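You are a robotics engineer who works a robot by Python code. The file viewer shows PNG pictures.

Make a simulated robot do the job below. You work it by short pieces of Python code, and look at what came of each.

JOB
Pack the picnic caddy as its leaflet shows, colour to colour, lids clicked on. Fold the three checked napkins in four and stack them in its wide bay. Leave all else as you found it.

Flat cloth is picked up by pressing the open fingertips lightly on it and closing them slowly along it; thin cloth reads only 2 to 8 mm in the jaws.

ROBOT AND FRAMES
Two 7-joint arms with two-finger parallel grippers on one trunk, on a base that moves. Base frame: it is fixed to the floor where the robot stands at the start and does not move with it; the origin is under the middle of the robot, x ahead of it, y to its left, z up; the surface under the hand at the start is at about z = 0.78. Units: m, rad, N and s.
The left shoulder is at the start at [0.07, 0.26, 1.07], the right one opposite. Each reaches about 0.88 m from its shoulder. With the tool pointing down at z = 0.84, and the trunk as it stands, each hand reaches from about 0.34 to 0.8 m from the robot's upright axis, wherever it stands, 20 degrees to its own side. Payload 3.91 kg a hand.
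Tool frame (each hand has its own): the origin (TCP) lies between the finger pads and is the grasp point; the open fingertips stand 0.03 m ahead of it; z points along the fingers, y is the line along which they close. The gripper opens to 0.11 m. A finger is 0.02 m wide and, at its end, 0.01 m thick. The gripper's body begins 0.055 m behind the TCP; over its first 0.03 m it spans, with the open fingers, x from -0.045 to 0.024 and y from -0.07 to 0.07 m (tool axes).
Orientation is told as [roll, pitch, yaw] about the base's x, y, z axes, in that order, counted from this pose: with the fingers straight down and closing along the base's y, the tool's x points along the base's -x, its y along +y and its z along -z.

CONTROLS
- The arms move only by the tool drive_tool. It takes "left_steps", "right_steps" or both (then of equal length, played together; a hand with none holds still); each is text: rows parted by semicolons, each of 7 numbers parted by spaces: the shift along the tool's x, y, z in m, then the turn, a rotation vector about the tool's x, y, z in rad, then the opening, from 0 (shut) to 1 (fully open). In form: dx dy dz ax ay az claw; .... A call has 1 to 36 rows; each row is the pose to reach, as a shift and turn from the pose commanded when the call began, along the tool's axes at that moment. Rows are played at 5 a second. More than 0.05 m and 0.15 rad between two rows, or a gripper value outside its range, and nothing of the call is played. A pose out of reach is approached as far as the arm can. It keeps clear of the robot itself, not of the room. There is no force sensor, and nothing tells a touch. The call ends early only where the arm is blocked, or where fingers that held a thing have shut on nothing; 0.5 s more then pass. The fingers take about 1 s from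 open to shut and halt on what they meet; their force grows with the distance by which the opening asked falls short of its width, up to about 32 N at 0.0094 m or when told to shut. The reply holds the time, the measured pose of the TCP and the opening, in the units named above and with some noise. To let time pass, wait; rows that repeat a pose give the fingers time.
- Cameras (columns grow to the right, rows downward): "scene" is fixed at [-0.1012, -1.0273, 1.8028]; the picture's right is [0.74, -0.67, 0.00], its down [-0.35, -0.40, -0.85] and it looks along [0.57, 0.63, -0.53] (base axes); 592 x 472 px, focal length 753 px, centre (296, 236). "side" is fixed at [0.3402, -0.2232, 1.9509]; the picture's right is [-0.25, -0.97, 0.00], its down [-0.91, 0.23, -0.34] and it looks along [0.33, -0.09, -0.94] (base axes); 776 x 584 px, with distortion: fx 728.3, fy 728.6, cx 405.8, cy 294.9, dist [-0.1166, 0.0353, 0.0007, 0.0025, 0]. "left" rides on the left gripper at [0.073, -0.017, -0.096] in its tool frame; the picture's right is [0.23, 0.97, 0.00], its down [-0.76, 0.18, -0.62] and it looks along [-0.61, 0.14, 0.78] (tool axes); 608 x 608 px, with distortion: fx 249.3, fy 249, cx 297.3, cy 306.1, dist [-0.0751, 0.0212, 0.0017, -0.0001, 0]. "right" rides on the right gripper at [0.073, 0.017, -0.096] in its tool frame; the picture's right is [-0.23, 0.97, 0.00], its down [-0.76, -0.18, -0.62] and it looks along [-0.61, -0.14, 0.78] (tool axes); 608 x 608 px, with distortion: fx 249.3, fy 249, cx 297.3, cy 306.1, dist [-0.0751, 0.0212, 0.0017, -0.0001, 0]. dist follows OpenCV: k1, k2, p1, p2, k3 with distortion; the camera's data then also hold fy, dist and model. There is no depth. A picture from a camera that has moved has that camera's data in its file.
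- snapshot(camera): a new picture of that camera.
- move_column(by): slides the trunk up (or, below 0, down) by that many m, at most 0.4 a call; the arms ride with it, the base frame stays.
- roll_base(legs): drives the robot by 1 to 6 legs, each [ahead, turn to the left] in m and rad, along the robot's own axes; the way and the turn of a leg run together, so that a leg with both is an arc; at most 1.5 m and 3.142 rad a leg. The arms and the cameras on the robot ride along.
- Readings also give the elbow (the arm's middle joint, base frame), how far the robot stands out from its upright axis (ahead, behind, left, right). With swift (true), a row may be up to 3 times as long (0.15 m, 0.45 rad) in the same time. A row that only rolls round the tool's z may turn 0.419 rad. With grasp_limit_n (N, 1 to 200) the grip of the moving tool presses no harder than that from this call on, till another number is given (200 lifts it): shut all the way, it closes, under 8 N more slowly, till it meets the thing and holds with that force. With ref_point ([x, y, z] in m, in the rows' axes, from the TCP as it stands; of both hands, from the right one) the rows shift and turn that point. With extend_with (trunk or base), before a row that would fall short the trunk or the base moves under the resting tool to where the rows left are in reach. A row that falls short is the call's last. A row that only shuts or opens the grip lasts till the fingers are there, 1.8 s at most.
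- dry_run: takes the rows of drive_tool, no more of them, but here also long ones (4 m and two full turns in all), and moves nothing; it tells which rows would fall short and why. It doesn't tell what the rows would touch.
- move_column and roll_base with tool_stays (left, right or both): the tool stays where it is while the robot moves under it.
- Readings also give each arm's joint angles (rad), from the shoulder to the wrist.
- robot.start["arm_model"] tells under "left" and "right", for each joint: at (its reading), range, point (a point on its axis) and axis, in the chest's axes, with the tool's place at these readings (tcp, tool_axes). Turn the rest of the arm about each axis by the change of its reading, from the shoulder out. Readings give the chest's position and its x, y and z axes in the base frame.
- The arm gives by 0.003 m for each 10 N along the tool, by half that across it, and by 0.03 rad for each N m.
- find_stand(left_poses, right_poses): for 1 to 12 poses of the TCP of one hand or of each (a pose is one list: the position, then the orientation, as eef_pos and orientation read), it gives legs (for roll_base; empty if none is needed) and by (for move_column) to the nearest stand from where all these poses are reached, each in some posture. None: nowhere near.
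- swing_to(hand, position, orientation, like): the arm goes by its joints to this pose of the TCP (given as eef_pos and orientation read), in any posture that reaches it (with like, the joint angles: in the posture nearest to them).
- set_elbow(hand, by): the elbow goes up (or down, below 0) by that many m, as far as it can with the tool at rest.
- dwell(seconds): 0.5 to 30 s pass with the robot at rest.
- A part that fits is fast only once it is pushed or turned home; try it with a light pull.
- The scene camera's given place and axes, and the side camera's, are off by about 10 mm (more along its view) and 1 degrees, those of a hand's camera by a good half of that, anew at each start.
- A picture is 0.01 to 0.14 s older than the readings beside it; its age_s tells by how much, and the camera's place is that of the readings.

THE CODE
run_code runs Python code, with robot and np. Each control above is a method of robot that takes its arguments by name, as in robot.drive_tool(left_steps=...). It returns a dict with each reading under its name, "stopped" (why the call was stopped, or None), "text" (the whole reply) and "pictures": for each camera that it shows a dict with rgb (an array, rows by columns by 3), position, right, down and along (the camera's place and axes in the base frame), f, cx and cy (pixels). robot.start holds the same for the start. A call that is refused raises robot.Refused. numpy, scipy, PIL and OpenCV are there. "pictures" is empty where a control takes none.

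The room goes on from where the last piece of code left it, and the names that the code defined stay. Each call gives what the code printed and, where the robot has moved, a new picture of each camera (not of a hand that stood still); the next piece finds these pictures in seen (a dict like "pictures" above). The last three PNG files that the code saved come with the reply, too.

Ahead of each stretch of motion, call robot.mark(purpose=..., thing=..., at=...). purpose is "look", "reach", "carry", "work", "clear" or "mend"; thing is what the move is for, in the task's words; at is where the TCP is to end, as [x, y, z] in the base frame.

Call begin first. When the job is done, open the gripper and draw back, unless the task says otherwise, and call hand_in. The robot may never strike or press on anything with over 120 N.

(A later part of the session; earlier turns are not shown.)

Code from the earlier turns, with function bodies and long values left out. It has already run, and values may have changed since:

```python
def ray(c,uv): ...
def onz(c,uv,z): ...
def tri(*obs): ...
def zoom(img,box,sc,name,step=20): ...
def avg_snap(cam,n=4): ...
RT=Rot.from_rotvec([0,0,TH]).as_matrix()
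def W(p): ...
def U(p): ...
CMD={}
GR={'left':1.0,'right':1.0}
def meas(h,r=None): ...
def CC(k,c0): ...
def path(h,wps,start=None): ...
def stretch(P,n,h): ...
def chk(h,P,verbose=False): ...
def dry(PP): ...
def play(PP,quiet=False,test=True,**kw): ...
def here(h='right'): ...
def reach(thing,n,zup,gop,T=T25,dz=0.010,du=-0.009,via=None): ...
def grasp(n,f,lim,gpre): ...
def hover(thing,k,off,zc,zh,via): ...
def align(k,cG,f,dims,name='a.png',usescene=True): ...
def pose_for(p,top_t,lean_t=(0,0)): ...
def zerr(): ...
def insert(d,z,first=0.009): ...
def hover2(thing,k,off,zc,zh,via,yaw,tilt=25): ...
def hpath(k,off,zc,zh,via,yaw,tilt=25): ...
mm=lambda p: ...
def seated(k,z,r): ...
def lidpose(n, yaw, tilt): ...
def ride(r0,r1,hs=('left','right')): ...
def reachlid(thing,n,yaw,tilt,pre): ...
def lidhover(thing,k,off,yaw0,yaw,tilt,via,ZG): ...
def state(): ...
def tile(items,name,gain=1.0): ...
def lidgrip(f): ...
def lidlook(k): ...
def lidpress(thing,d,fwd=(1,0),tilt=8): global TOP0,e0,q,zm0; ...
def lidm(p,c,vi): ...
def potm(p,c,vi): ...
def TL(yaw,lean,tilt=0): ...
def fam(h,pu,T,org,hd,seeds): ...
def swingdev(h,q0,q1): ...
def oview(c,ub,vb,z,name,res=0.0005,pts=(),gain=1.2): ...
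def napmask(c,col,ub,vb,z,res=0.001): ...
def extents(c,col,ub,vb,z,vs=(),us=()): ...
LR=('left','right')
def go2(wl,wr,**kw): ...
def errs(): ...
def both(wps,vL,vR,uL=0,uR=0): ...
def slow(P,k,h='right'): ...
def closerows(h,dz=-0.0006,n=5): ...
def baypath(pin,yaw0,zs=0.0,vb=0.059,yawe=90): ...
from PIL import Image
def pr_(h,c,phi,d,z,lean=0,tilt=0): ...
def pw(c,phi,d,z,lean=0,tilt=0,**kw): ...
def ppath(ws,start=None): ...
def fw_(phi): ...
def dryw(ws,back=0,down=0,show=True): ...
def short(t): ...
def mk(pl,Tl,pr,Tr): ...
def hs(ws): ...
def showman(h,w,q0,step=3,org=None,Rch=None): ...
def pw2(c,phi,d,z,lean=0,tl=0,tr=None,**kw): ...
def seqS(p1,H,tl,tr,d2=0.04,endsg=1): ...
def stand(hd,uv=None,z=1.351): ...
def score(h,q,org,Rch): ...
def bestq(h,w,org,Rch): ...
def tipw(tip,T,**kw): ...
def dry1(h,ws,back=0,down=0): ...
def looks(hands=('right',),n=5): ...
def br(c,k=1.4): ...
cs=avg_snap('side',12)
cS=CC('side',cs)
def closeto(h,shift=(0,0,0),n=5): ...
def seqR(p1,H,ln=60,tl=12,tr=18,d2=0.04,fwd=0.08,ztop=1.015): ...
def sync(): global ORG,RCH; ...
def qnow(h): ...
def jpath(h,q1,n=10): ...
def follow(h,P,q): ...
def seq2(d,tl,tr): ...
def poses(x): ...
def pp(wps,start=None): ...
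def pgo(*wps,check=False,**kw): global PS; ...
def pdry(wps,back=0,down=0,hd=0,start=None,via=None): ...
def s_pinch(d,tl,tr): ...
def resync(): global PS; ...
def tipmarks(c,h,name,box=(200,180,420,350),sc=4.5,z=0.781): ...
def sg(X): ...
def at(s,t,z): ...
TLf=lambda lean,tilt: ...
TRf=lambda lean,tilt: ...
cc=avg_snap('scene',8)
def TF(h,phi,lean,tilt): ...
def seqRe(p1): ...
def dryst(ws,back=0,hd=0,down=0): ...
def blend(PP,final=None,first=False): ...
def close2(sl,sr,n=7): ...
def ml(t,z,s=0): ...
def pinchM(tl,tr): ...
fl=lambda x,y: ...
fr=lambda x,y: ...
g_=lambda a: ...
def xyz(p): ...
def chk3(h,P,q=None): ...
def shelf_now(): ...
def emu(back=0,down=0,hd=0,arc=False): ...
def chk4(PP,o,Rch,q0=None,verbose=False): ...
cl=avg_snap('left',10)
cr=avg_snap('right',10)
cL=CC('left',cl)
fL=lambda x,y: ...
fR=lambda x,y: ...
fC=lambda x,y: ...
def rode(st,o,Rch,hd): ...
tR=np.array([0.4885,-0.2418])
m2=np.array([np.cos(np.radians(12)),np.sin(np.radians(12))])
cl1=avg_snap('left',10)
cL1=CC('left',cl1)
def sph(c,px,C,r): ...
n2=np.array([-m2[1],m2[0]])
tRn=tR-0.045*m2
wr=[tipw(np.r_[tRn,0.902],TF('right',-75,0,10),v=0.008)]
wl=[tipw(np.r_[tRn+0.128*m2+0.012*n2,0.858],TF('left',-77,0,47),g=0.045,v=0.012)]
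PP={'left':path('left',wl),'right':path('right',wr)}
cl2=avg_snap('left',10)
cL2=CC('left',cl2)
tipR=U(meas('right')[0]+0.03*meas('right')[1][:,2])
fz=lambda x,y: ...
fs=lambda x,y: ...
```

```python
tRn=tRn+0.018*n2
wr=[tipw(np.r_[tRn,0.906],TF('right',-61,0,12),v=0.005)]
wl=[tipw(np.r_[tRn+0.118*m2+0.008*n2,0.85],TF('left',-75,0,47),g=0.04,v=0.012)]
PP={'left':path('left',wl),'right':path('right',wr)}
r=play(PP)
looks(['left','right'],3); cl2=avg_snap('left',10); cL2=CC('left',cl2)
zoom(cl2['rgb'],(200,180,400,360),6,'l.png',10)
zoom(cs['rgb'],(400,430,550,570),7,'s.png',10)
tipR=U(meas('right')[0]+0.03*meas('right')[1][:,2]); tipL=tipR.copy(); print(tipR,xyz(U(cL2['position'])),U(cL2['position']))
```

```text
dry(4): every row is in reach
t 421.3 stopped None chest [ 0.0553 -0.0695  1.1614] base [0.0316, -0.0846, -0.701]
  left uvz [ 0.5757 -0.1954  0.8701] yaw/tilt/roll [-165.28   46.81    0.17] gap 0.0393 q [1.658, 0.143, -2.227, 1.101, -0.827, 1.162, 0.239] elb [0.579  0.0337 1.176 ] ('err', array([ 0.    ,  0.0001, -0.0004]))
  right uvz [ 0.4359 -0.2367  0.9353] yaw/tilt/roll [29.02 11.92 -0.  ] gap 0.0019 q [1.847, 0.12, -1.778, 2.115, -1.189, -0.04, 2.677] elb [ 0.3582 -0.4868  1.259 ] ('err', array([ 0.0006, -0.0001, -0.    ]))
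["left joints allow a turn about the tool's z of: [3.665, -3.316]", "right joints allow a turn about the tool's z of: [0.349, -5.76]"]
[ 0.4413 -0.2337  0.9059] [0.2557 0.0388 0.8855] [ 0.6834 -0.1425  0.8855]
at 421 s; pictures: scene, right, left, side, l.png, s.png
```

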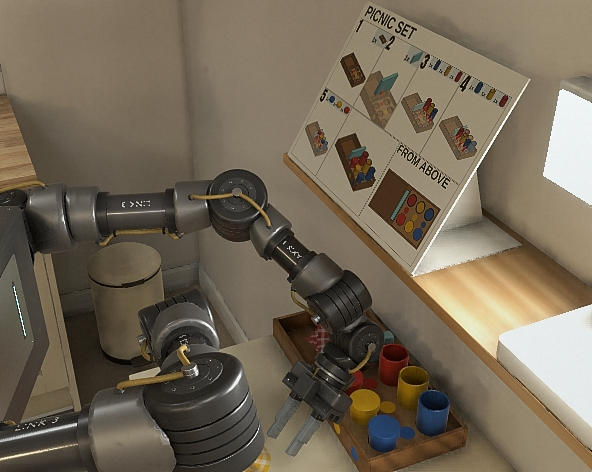

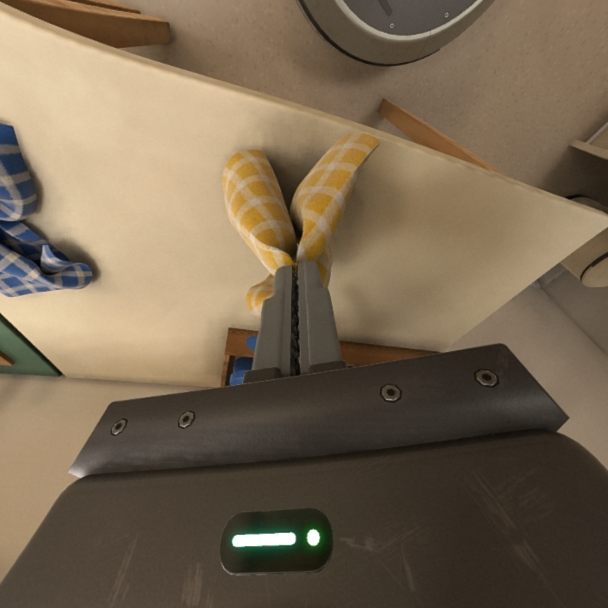

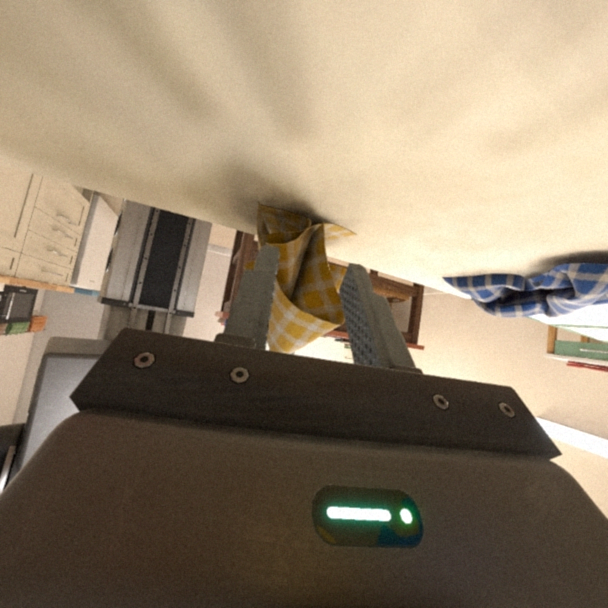

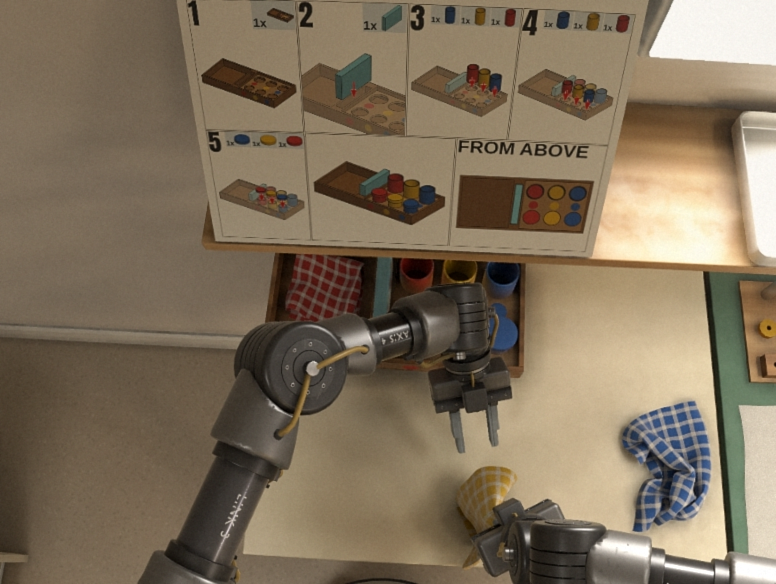

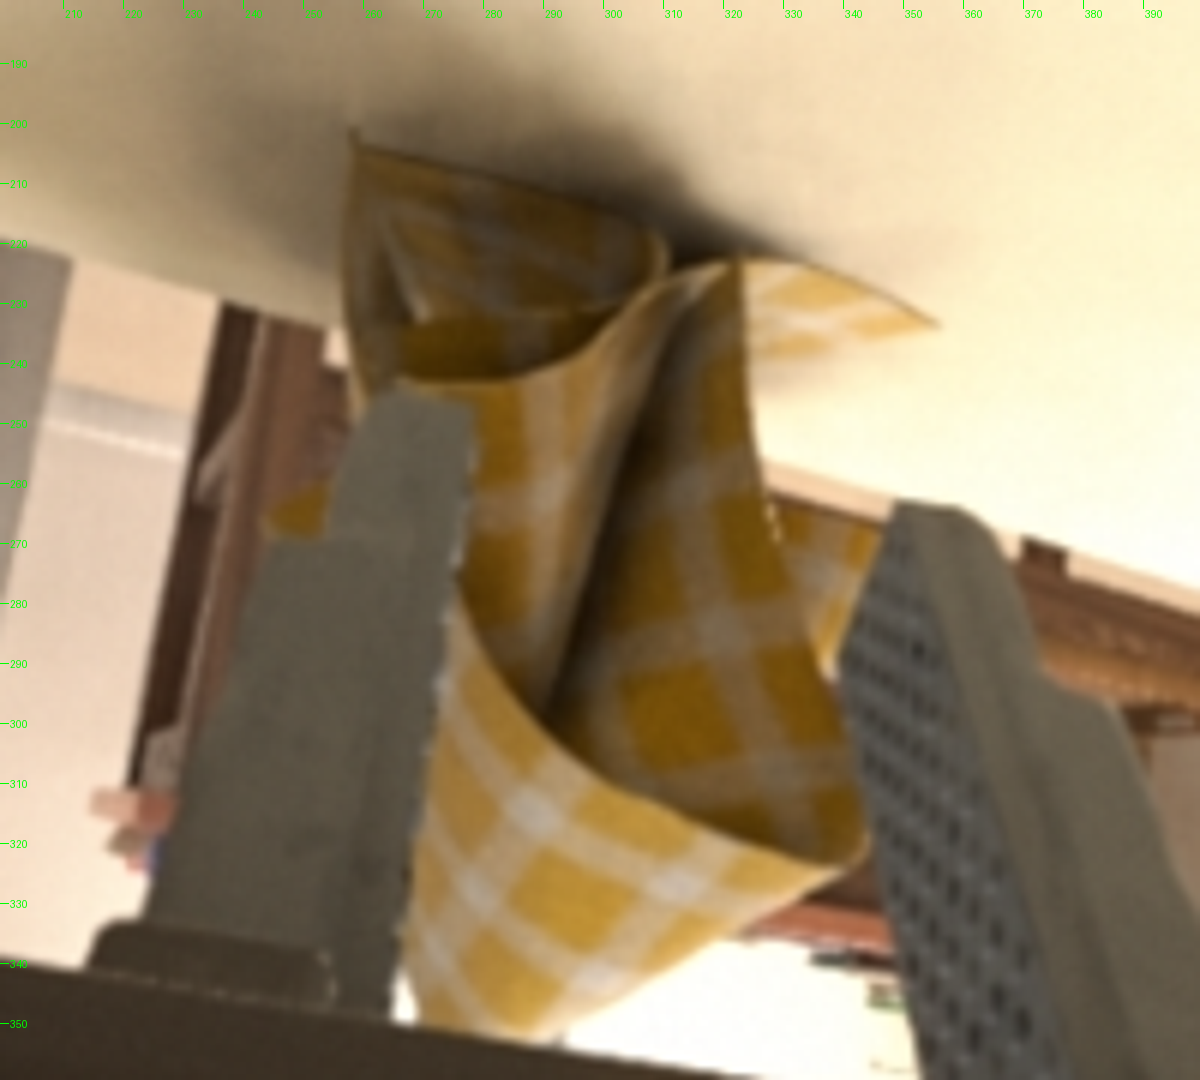

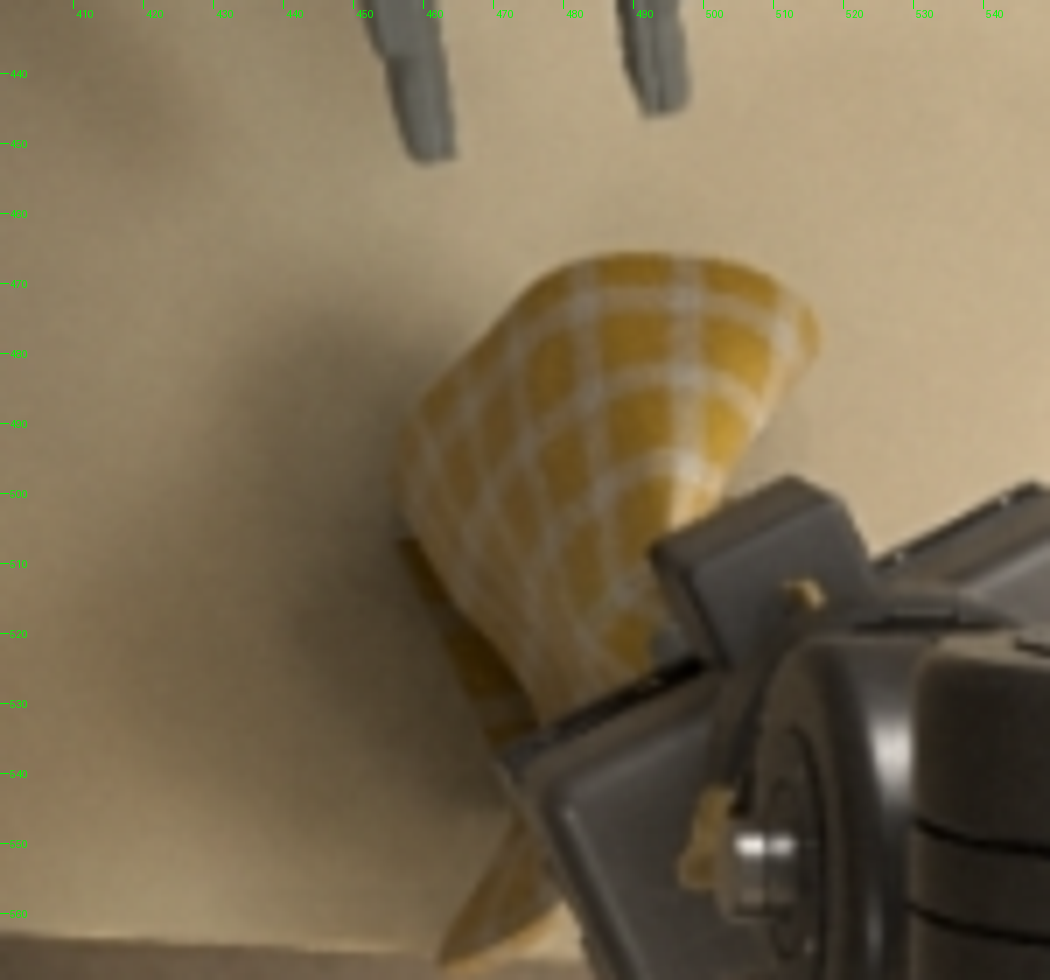

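```python
f20=fw_(20)[:2]; c1=np.array([0.585,-0.225])
wl=[tipw((0.565,-0.16,0.875),TF('left',-55,0,36),r=0.03,v=0.03,g=0.032),tipw((0.55,-0.06,0.88),TF('left',10,5,15),v=0.035)]
wr=[tipw((0.45,-0.235,0.94),TF('right',-62,0,10),r=0.02,v=0.012),tipw(np.r_[c1,0.945],TF('right',-70,0,8),v=0.018)]
PP={'left':path('left',wl),'right':path('right',wr)}
n=len(PP['left'])+3; PP['right']=stretch(PP['right'],n,'right'); PP['left']+=[PP['left'][-1]]*3
for h in LR: chk(h,PP[h])
for i in range(0,n,2): print(i,U(PP['left'][i][0]).round(3),U(PP['right'][i][0]).round(3))
dry(PP)
```

```text
rows 18 bad [] margin 0.24 shelf 0.016 elbow z 1.18
rows 18 bad [] margin 0.29 shelf 0.101 elbow z 1.29
0 [ 0.576 -0.186  0.876] [ 0.437 -0.237  0.941]
2 [ 0.578 -0.162  0.891] [ 0.441 -0.237  0.954]
4 [ 0.575 -0.141  0.898] [ 0.451 -0.237  0.966]
6 [ 0.57  -0.122  0.902] [ 0.47  -0.235  0.97 ]
8 [ 0.564 -0.105  0.904] [ 0.491 -0.234  0.971]
10 [ 0.558 -0.087  0.905] [ 0.512 -0.232  0.972]
12 [ 0.552 -0.07   0.907] [ 0.533 -0.23   0.973]
14 [ 0.546 -0.053  0.909] [ 0.554 -0.229  0.974]
16 [ 0.546 -0.053  0.909] [ 0.573 -0.227  0.974]
dry(18): every row is in reach
at 421 s; pictures: scene, side
```

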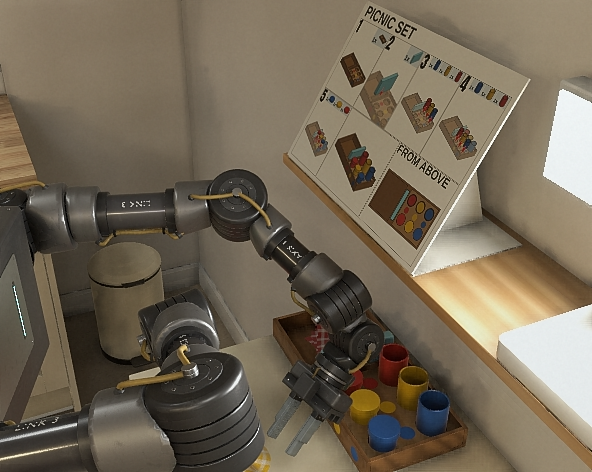

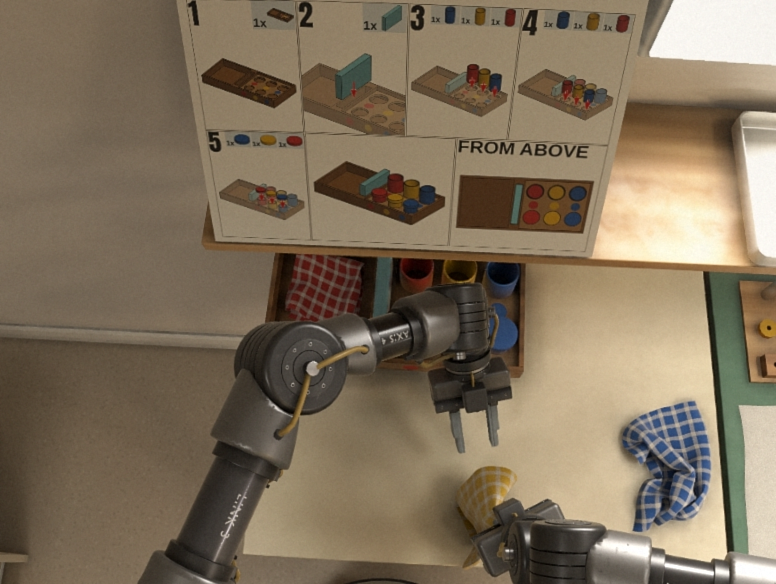

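```python
wl=[tipw((0.552,-0.16,0.872),TF('left',-55,0,36),r=0.03,v=0.03,g=0.032),tipw((0.53,-0.07,0.875),TF('left',10,8,15),v=0.035)]
PP['left']=path('left',wl); PP['left']+=[PP['left'][-1]]*(n-len(PP['left'])); chk('left',PP['left'])
robot.mark(purpose='mend',thing='yellow checked napkin',at=list(map(float,PP['right'][-1][0])))
r=play(PP); print(shelf_now())
looks(['left','right'],1)
Image.fromarray(cl['rgb']).crop((160,180,460,400)).resize((1200,880),Image.BICUBIC).save('l.png')
Image.fromarray(cr['rgb']).crop((160,80,460,350)).resize((900,810),Image.BICUBIC).save('r.png')
```

```text
rows 18 bad [] margin 0.16 shelf 0.022 elbow z 1.18
dry(18): every row is in reach
t 425.4 stopped None chest [ 0.0555 -0.0691  1.1625] base [0.0316, -0.0846, -0.701]
  left uvz [ 0.5256 -0.0627  0.9036] yaw/tilt/roll [-81.96  15.13   8.19] gap 0.0332 q [1.822, 0.571, -1.946, 2.353, -1.141, -0.29, 2.26] elb [0.586  0.1931 1.235 ] ('err', array([ 0.001 ,  0.0003, -0.0001]))
  right uvz [ 0.5812 -0.2271  0.9747] yaw/tilt/roll [20.2   8.02 -0.11] gap 0.0019 q [1.897, -0.096, -1.848, 1.377, -1.223, 0.281, 2.346] elb [ 0.3794 -0.408   1.275 ] ('err', array([ 0.0002, -0.0006, -0.    ]))
["left joints allow a turn about the tool's z of: [5.236, -0.698]", "right joints allow a turn about the tool's z of: [0.698, -5.76]"]
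{'left': 0.06, 'right': 0.101}
at 426 s; pictures: scene, right, left, side, l.png, r.png
```

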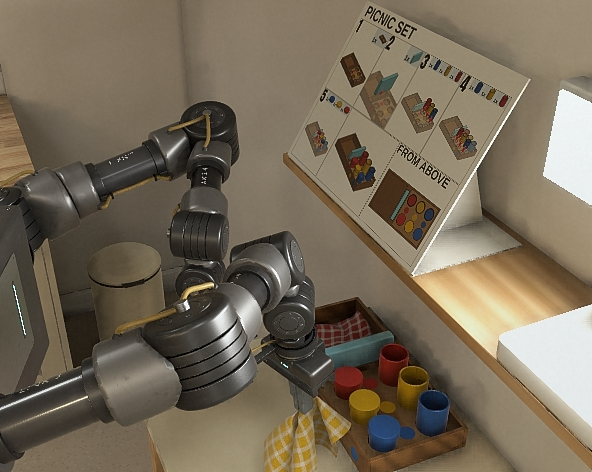

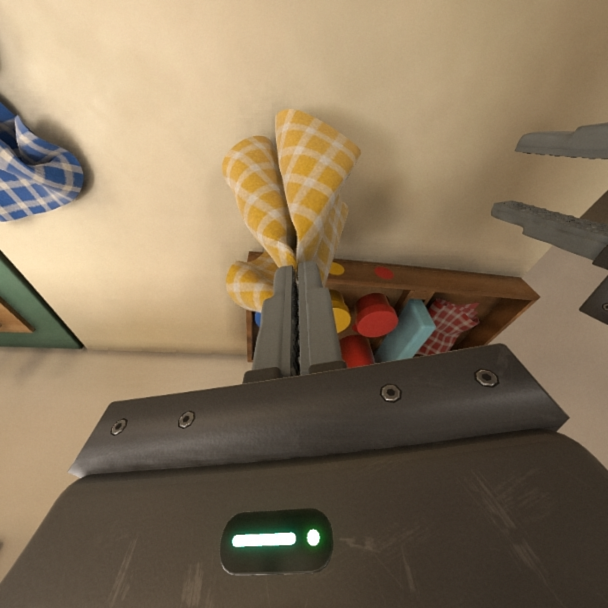

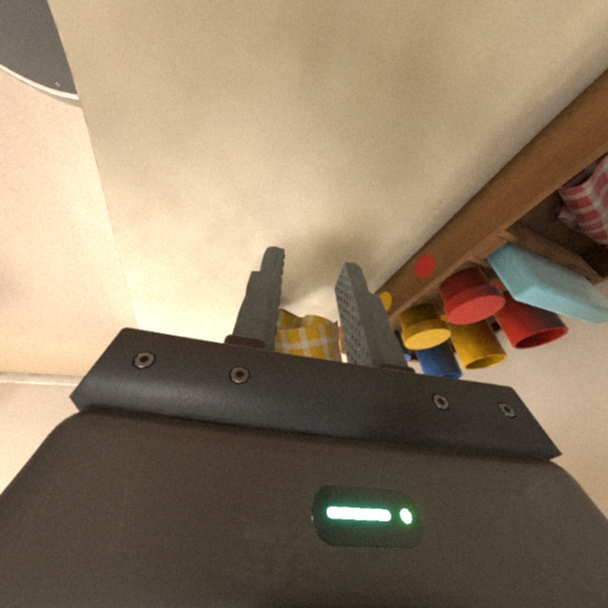

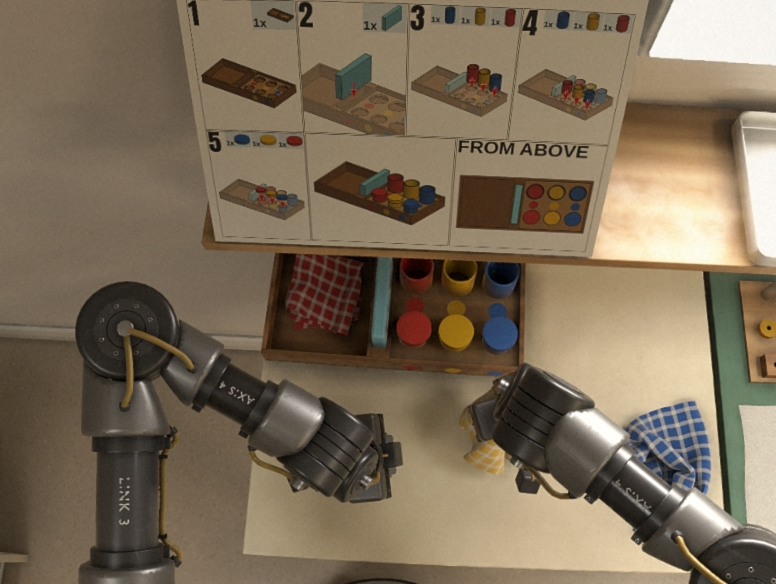

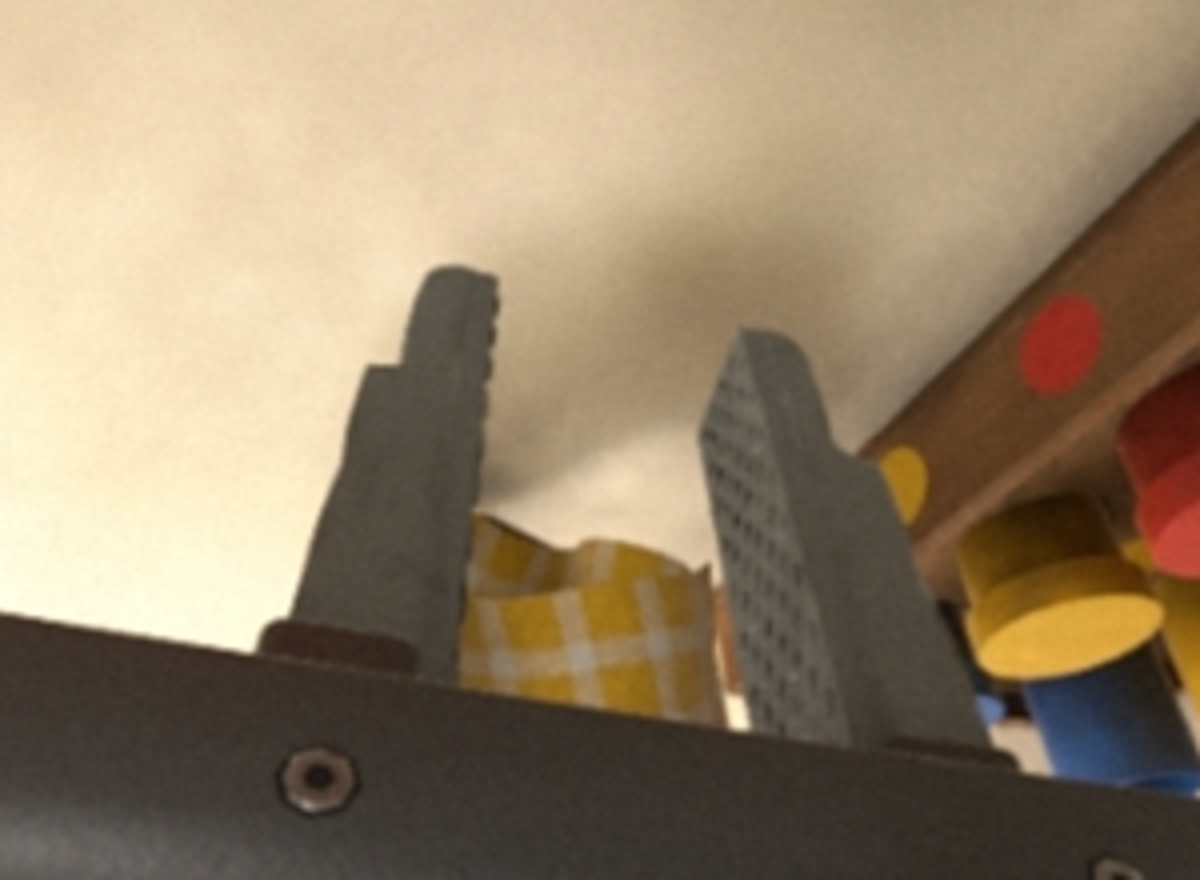

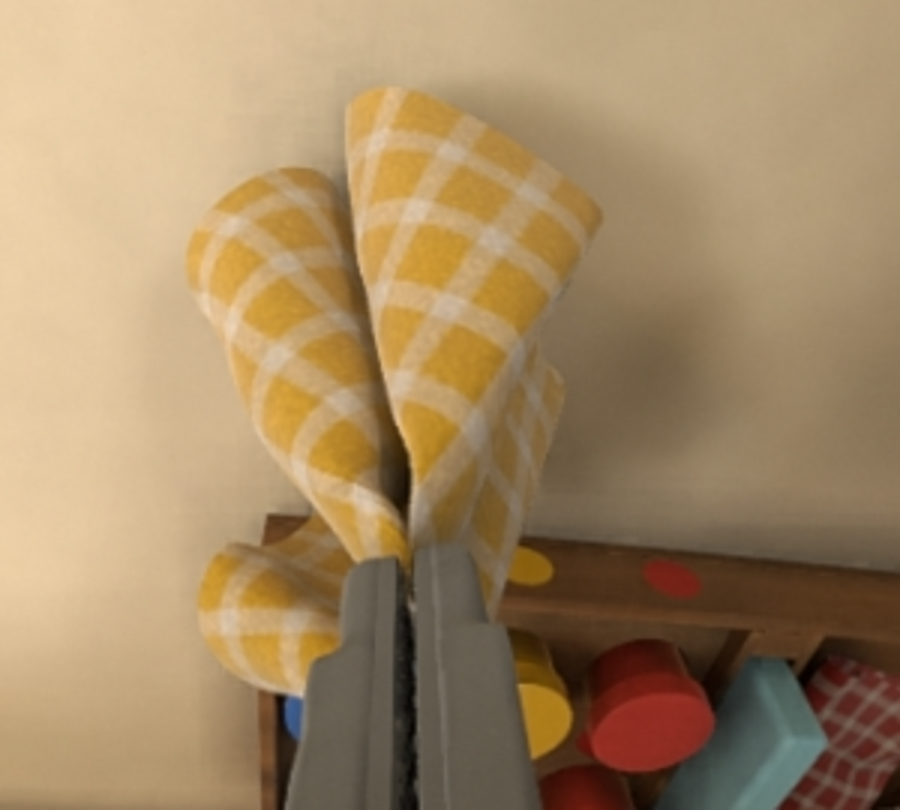

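```python
wr=[tipw((0.553,-0.23,0.92),TF('right',-70,0,10),r=0.02,v=0.012),tipw((0.50,-0.24,0.875),TF('right',-67,0,16),r=0.03,v=0.014),tipw((0.452,-0.25,0.80),TF('right',-62,0,18),v=0.014)]
P=path('right',wr); chk('right',P)
robot.mark(purpose='mend',thing='yellow checked napkin',at=list(map(float,P[-1][0])))
r=play({'right':P})
looks(['left','right'],3)
zoom(cs['rgb'],(420,400,590,560),6,'s.png',10)
Image.fromarray(cl['rgb']).crop((160,180,460,400)).resize((1200,880),Image.BICUBIC).save('l.png')
Image.fromarray(cr['rgb']).crop((100,120,500,400)).resize((1200,840),Image.BICUBIC).save('r.png')
```

```text
rows 16 bad [] margin 0.31 shelf 0.111 elbow z 1.17
dry(16): every row is in reach
t 429.5 stopped None chest [ 0.0554 -0.0692  1.1583] base [0.0316, -0.0846, -0.701]
  right uvz [ 0.4441 -0.2546  0.8287] yaw/tilt/roll [27.93 18.11 -0.17] gap 0.0019 q [1.632, 0.173, -1.957, 2.075, -1.031, -0.389, 2.525] elb [ 0.361  -0.5111  1.17  ] ('err', array([ 0.0003, -0.0003,  0.0002]))
["right joints allow a turn about the tool's z of: [0.524, -5.585]"]
at 430 s; pictures: scene, right, side, s.png, l.png, r.png
```

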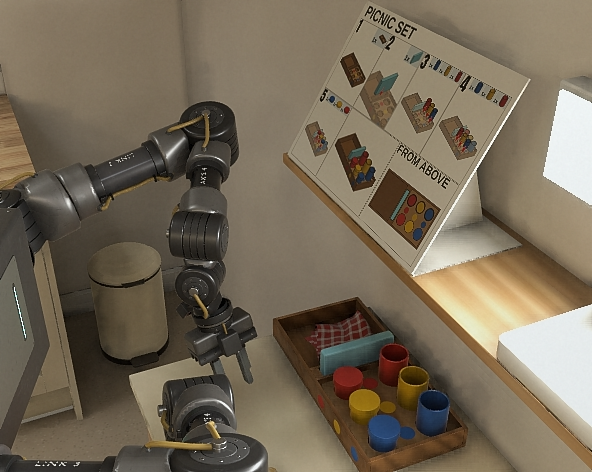

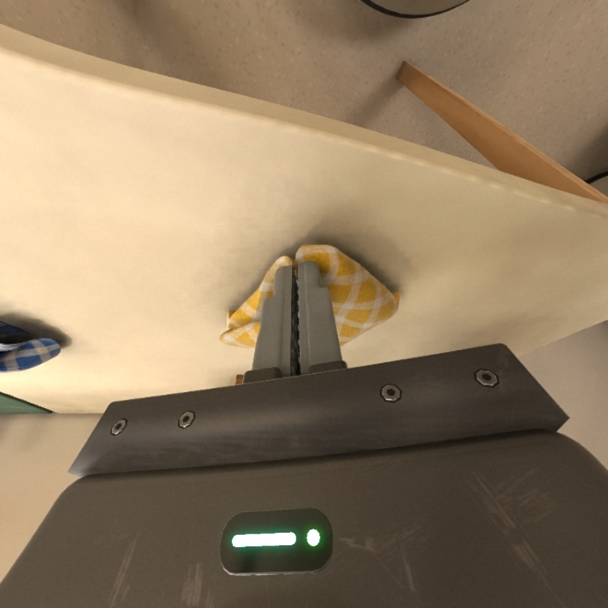

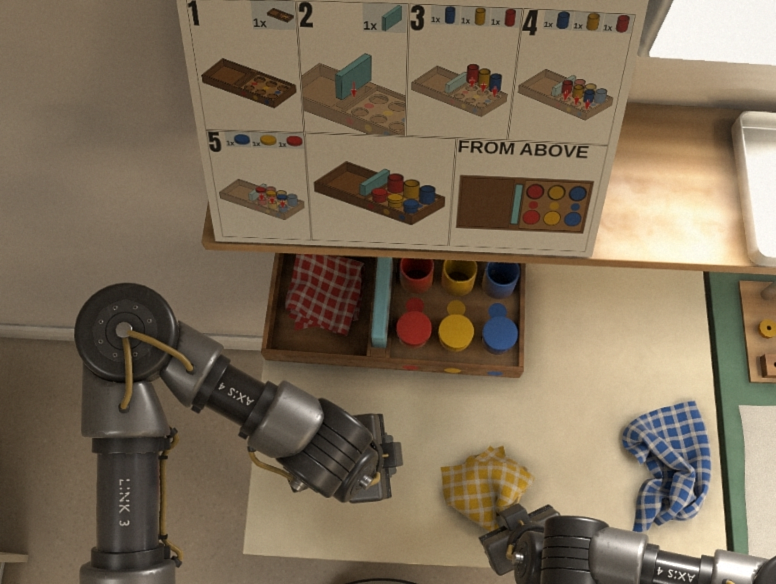

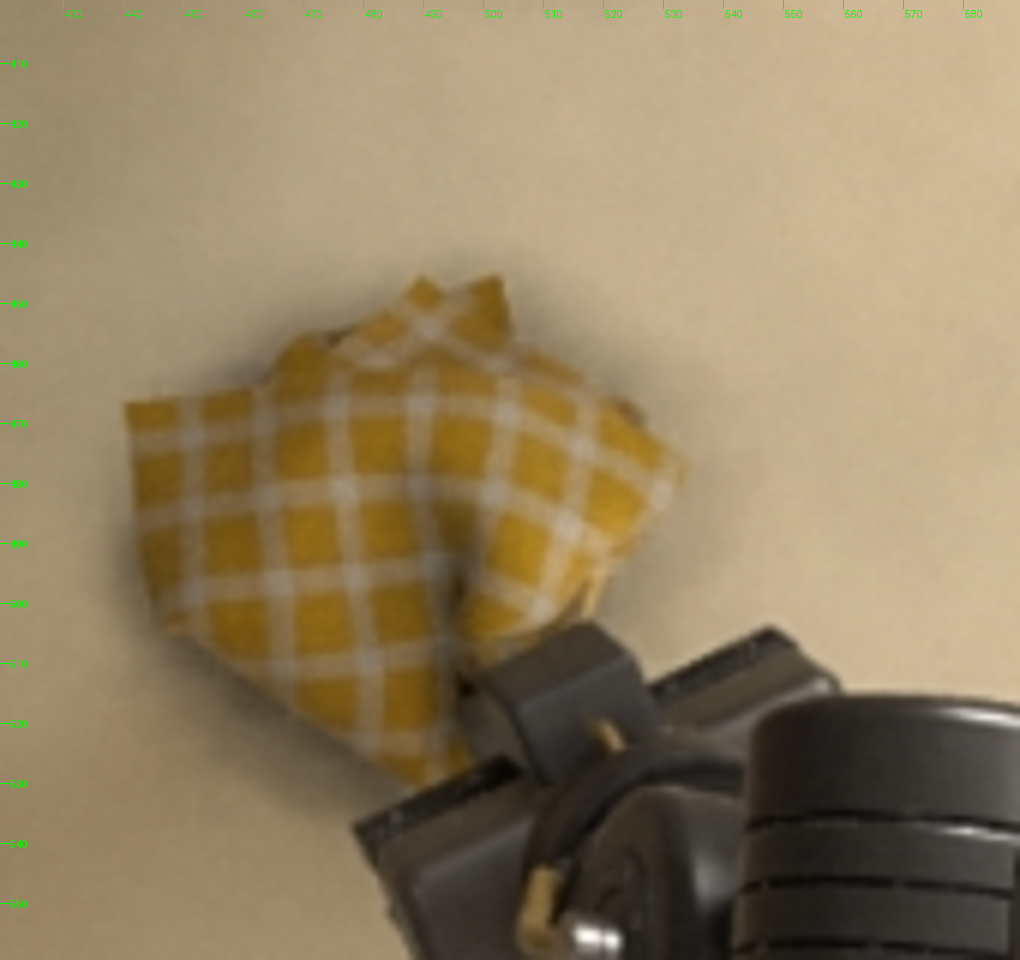

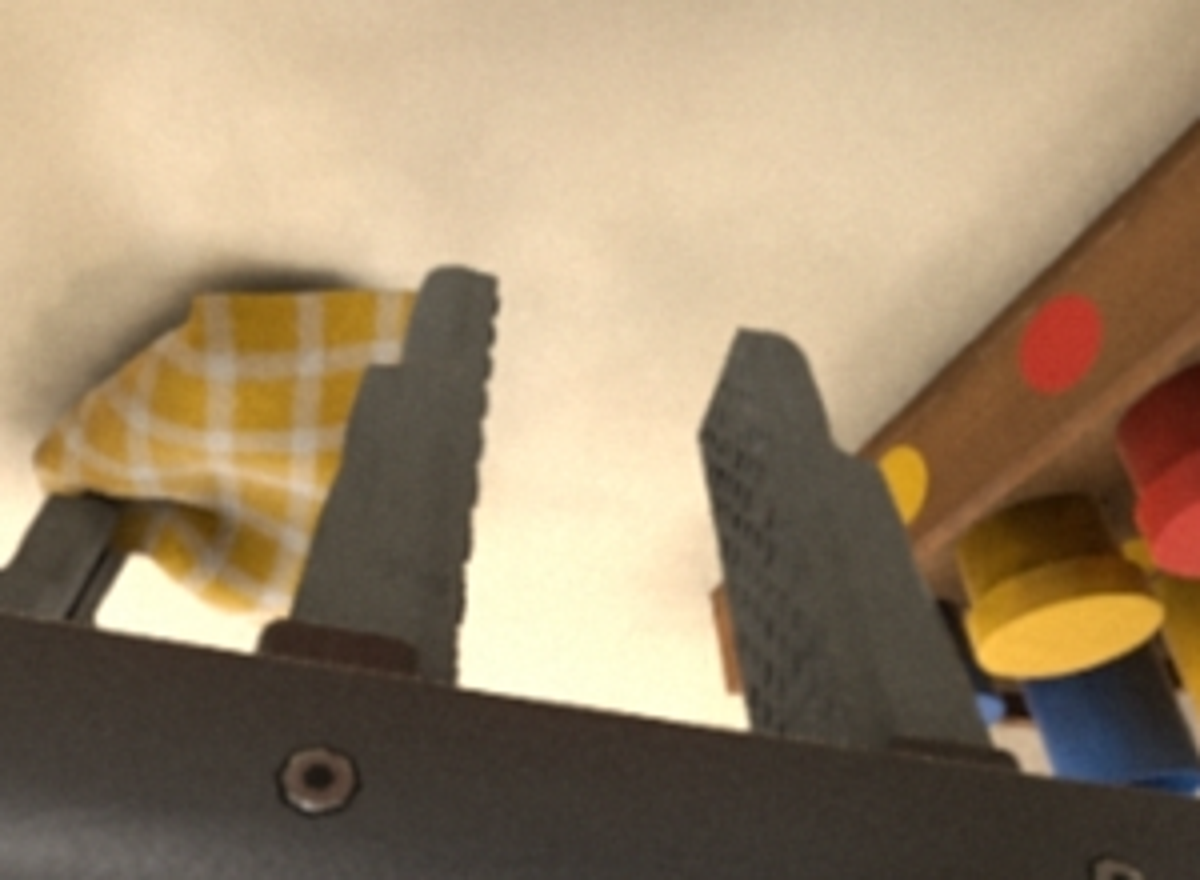

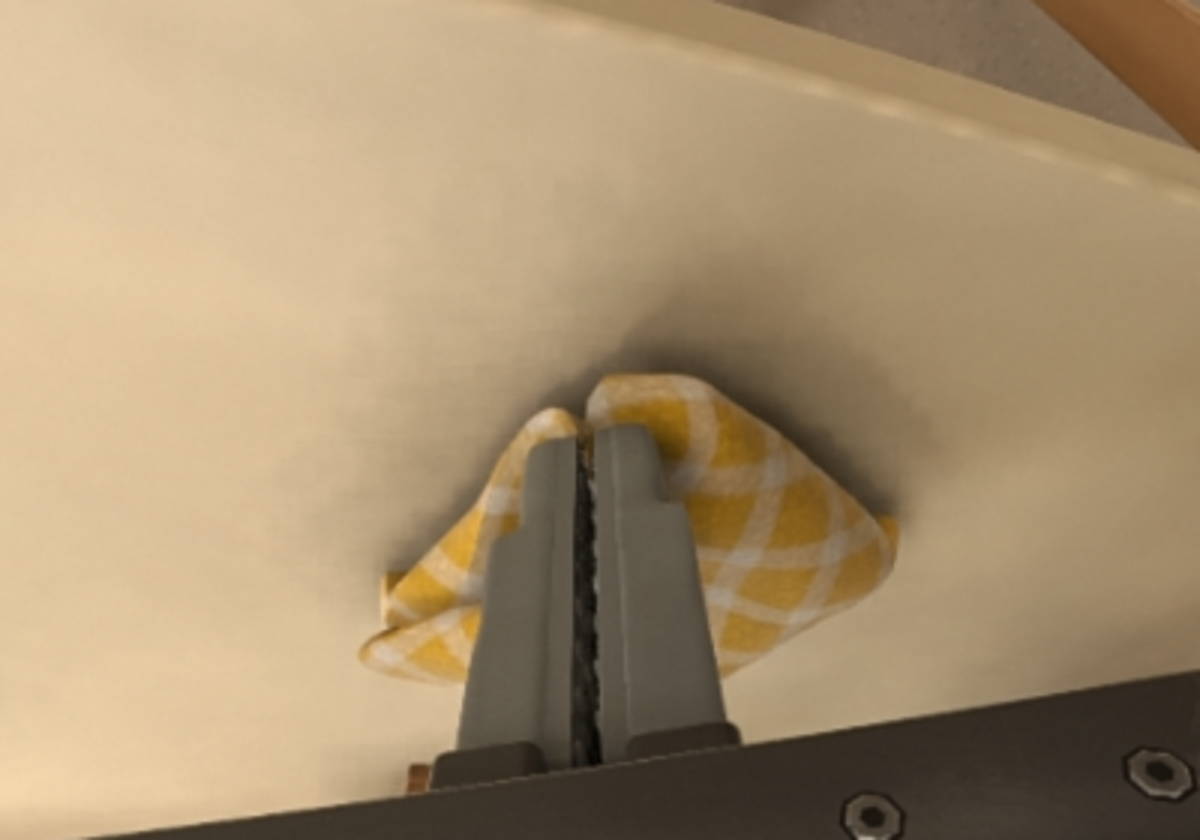

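```python
UL=U(onz(cS,(440.5,467),0.795)); print(UL)
wr=[tipw((0.448,-0.252,0.803),TF('right',-62,0,18),g=0.025,n=2),tipw((0.445,-0.27,0.85),TF('right',-50,0,14),r=0.03,g=0.032),tipw((0.49,-0.35,0.88),TF('right',0,5,10),v=0.035)]
wl=[tipw((UL[0]-0.008,UL[1]-0.005,0.845),TF('left',8,0,8),g=0.032,v=0.02)]
PP={'left':path('left',wl),'right':path('right',wr)}
n=len(PP['right']); PP['left']=[(CMD['left'][0],CMD['left'][1],GR['left'])]*(n-len(PP['left']))+PP['left']
for h in LR: chk(h,PP[h])
robot.mark(purpose='mend',thing='yellow checked napkin',at=list(map(float,PP['left'][-1][0])))
r=play(PP)
looks(['left','right'],3)
zoom(cs['rgb'],(420,400,590,560),6,'s.png',10)
zoom(cl['rgb'],(140,160,440,380),4,'l.png',20)
zoom(cr['rgb'],(140,160,440,380),4,'r.png',20)
```

```text
[ 0.5278 -0.1506  0.795 ]
rows 13 bad [] margin 0.16 shelf 0.057 elbow z 1.24
rows 13 bad [] margin 0.41 shelf 0.198 elbow z 1.17
dry(13): every row is in reach
t 432.7 stopped None chest [ 0.0554 -0.0689  1.1604] base [0.0316, -0.0846, -0.701]
  left uvz [ 0.5192 -0.1511  0.8739] yaw/tilt/roll [-81.96   8.02  -0.17] gap 0.0332 q [1.751, 0.312, -1.925, 2.005, -1.112, -0.045, 2.185] elb [0.5885 0.0938 1.216 ] ('err', array([ 0.    ,  0.0004, -0.0008]))
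  right uvz [ 0.4879 -0.3553  0.9099] yaw/tilt/roll [90.84  9.8  -4.87] gap 0.0323 q [1.848, 0.358, -1.981, 1.845, -1.011, 0.169, 1.112] elb [ 0.3129 -0.5661  1.248 ] ('err', array([ 0.0005, -0.0001,  0.0005]))
["left joints allow a turn about the tool's z of: [5.236, -0.873]", "right joints allow a turn about the tool's z of: [1.92, -4.189]"]
at 433 s; pictures: scene, right, left, side, s.png, l.png, r.png
```

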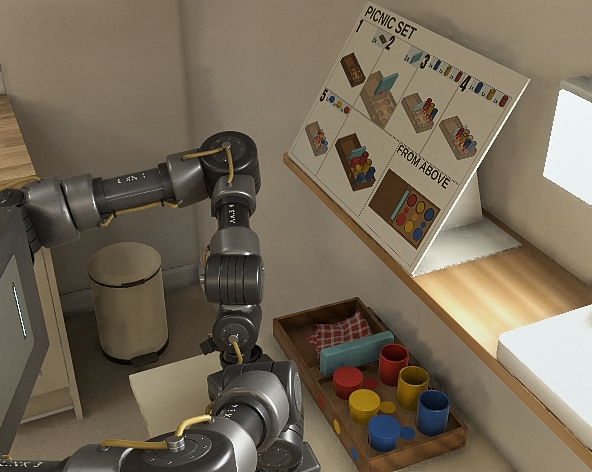

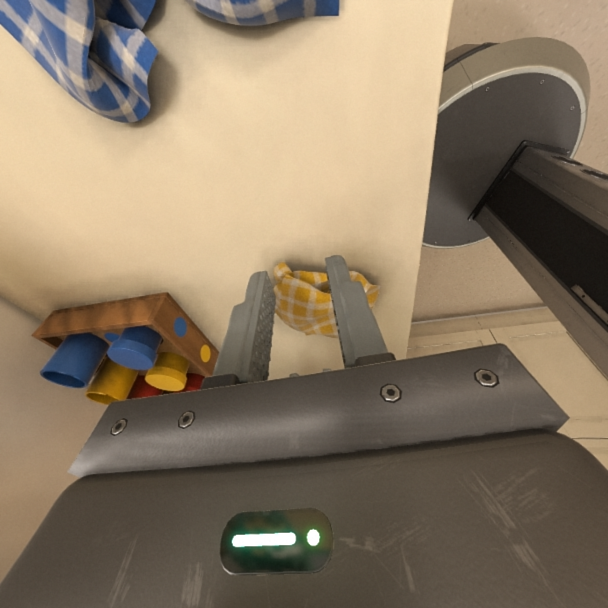

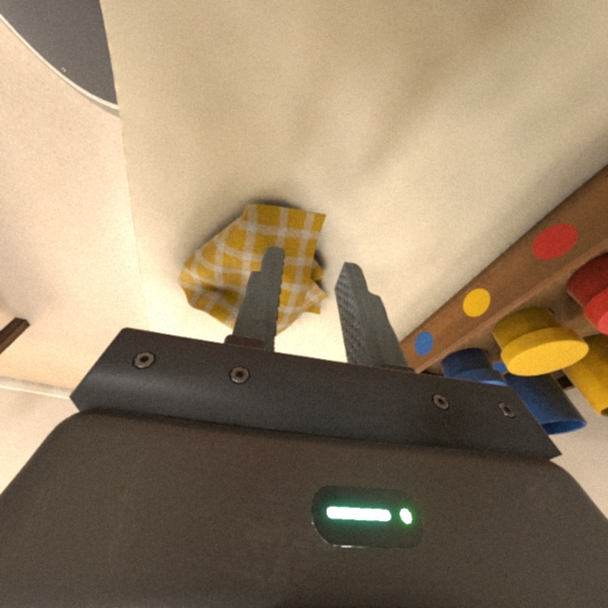

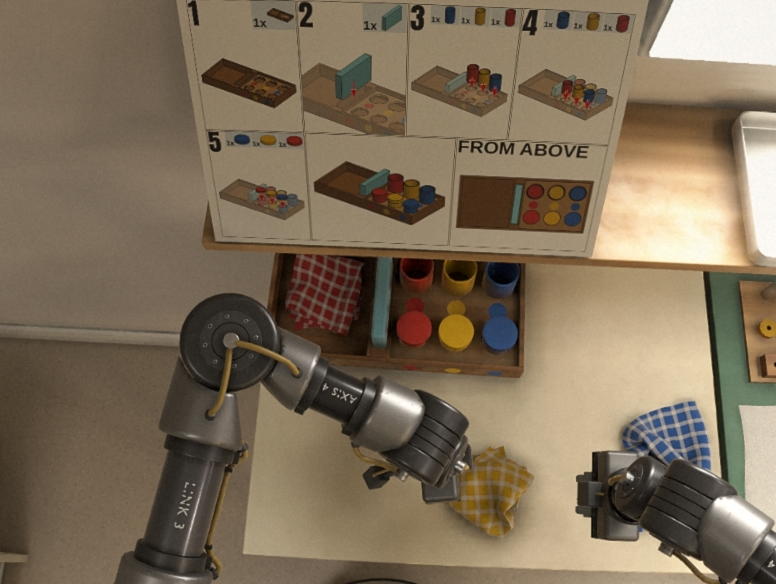

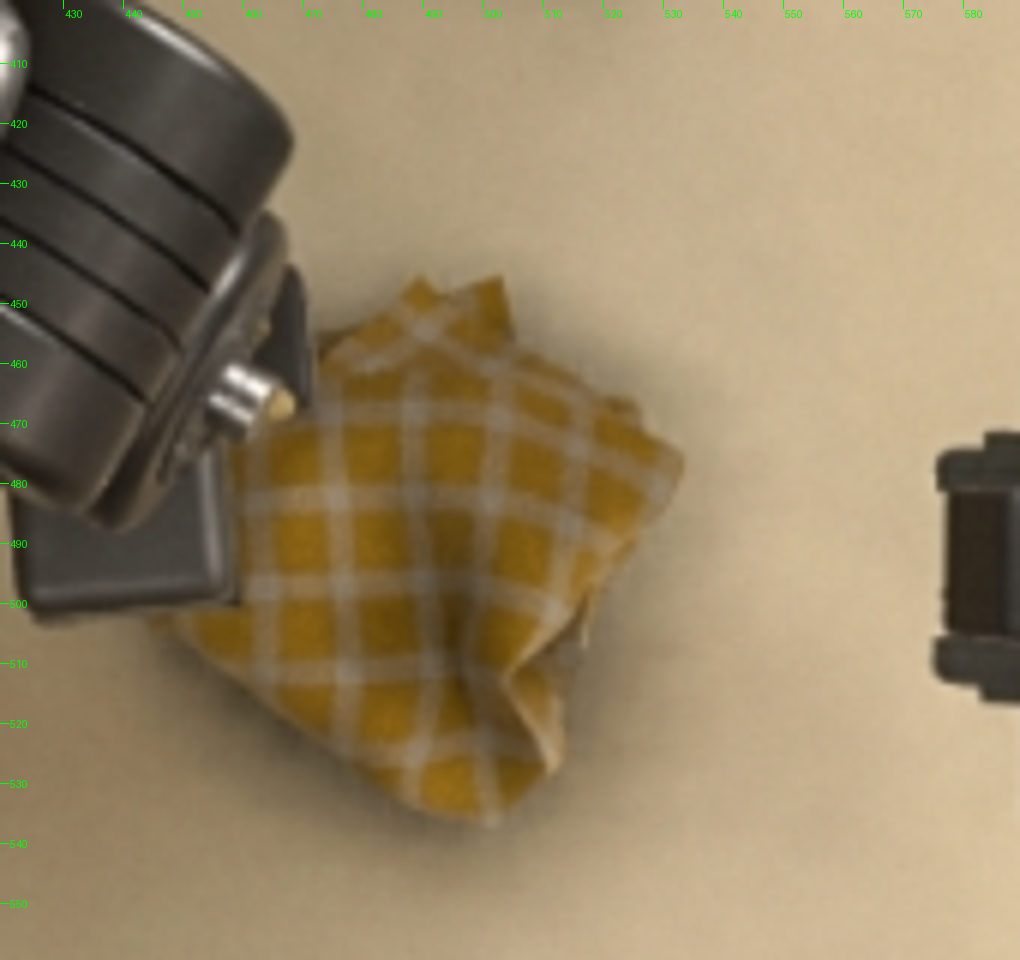

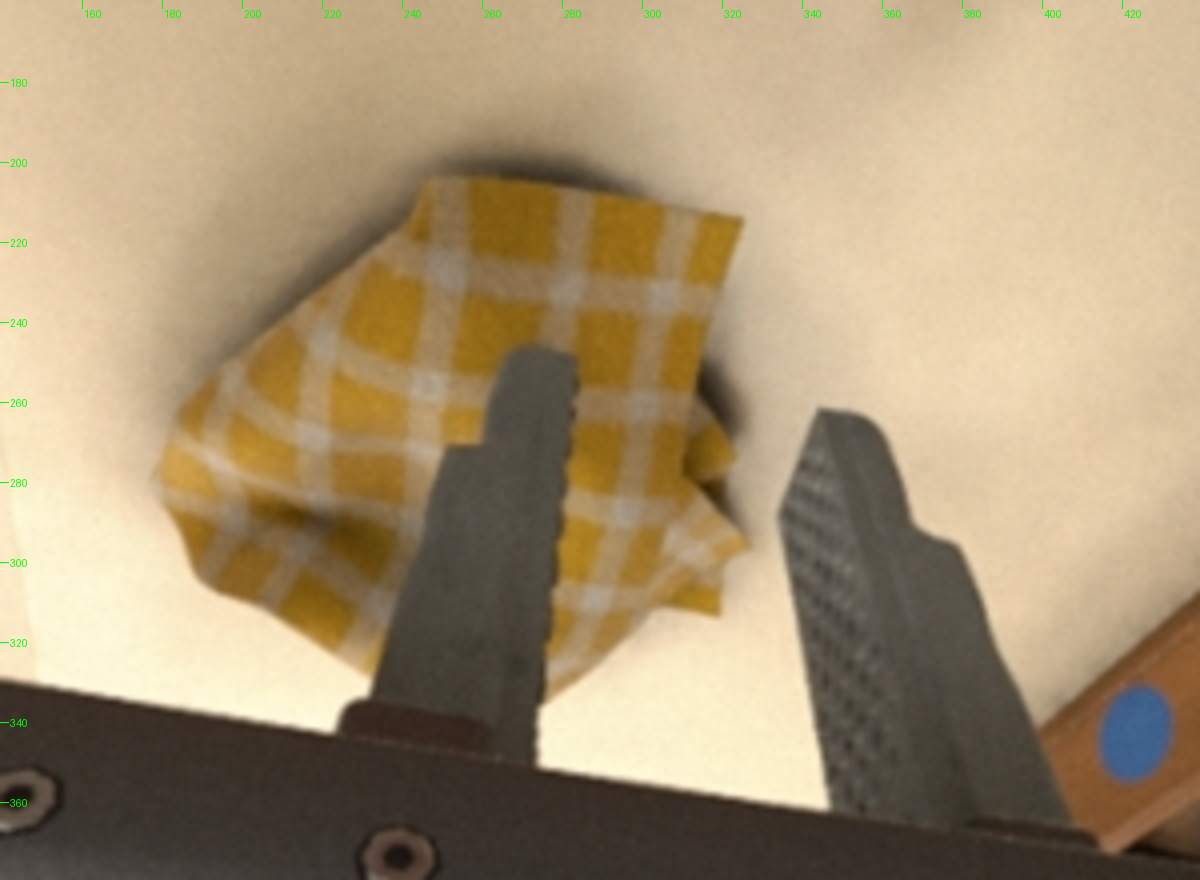

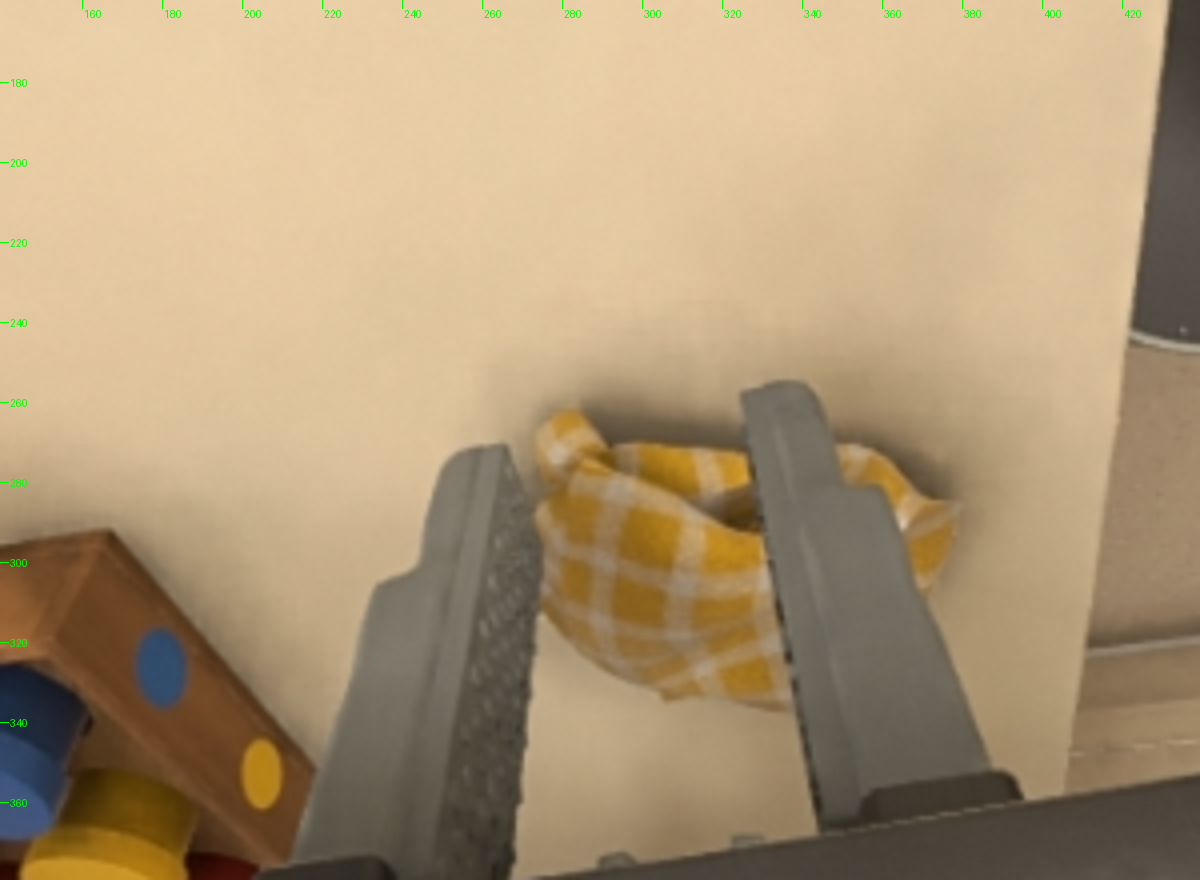

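```python
f4=lambda x,y:(x/4+140-.5,y/4+160-.5); f6=lambda x,y:(x/6+420-.5,y/6+400-.5)
for nm,a,b in [('UL',(744,217),(124,402)),('x11',(663,297),(192,437)),('x21',(566,290),(192,513)),('x31',(448,272),(195,586)),('x12',(642,405),(262,420)),('UR',(750,547),(421,277)),('low corner',(720,616),(502,275)),('x13',(625,512),(333,405))]:
    X,e=tri((cL,f4(*a)),(cS,f6(*b))); print(nm,U(X),e)
```

```text
UL [ 0.5301 -0.1511  0.7735] [0.0011, 0.0011]
x11 [ 0.5206 -0.1689  0.7823] [0.0015, 0.0015]
x21 [ 0.5007 -0.169   0.7924] [0.0009, 0.0009]
x31 [ 0.4805 -0.1697  0.7995] [0.0023, 0.0023]
x12 [ 0.524  -0.1862  0.7952] [0.0022, 0.0022]
UR [ 0.567  -0.2279  0.7792] [0.001, 0.001]
low corner [ 0.5679 -0.2485  0.7853] [0.001, 0.001]
x13 [ 0.5273 -0.2033  0.8087] [0.0022, 0.0022]
at 433 s; pictures: none, as the robot has not moved
```

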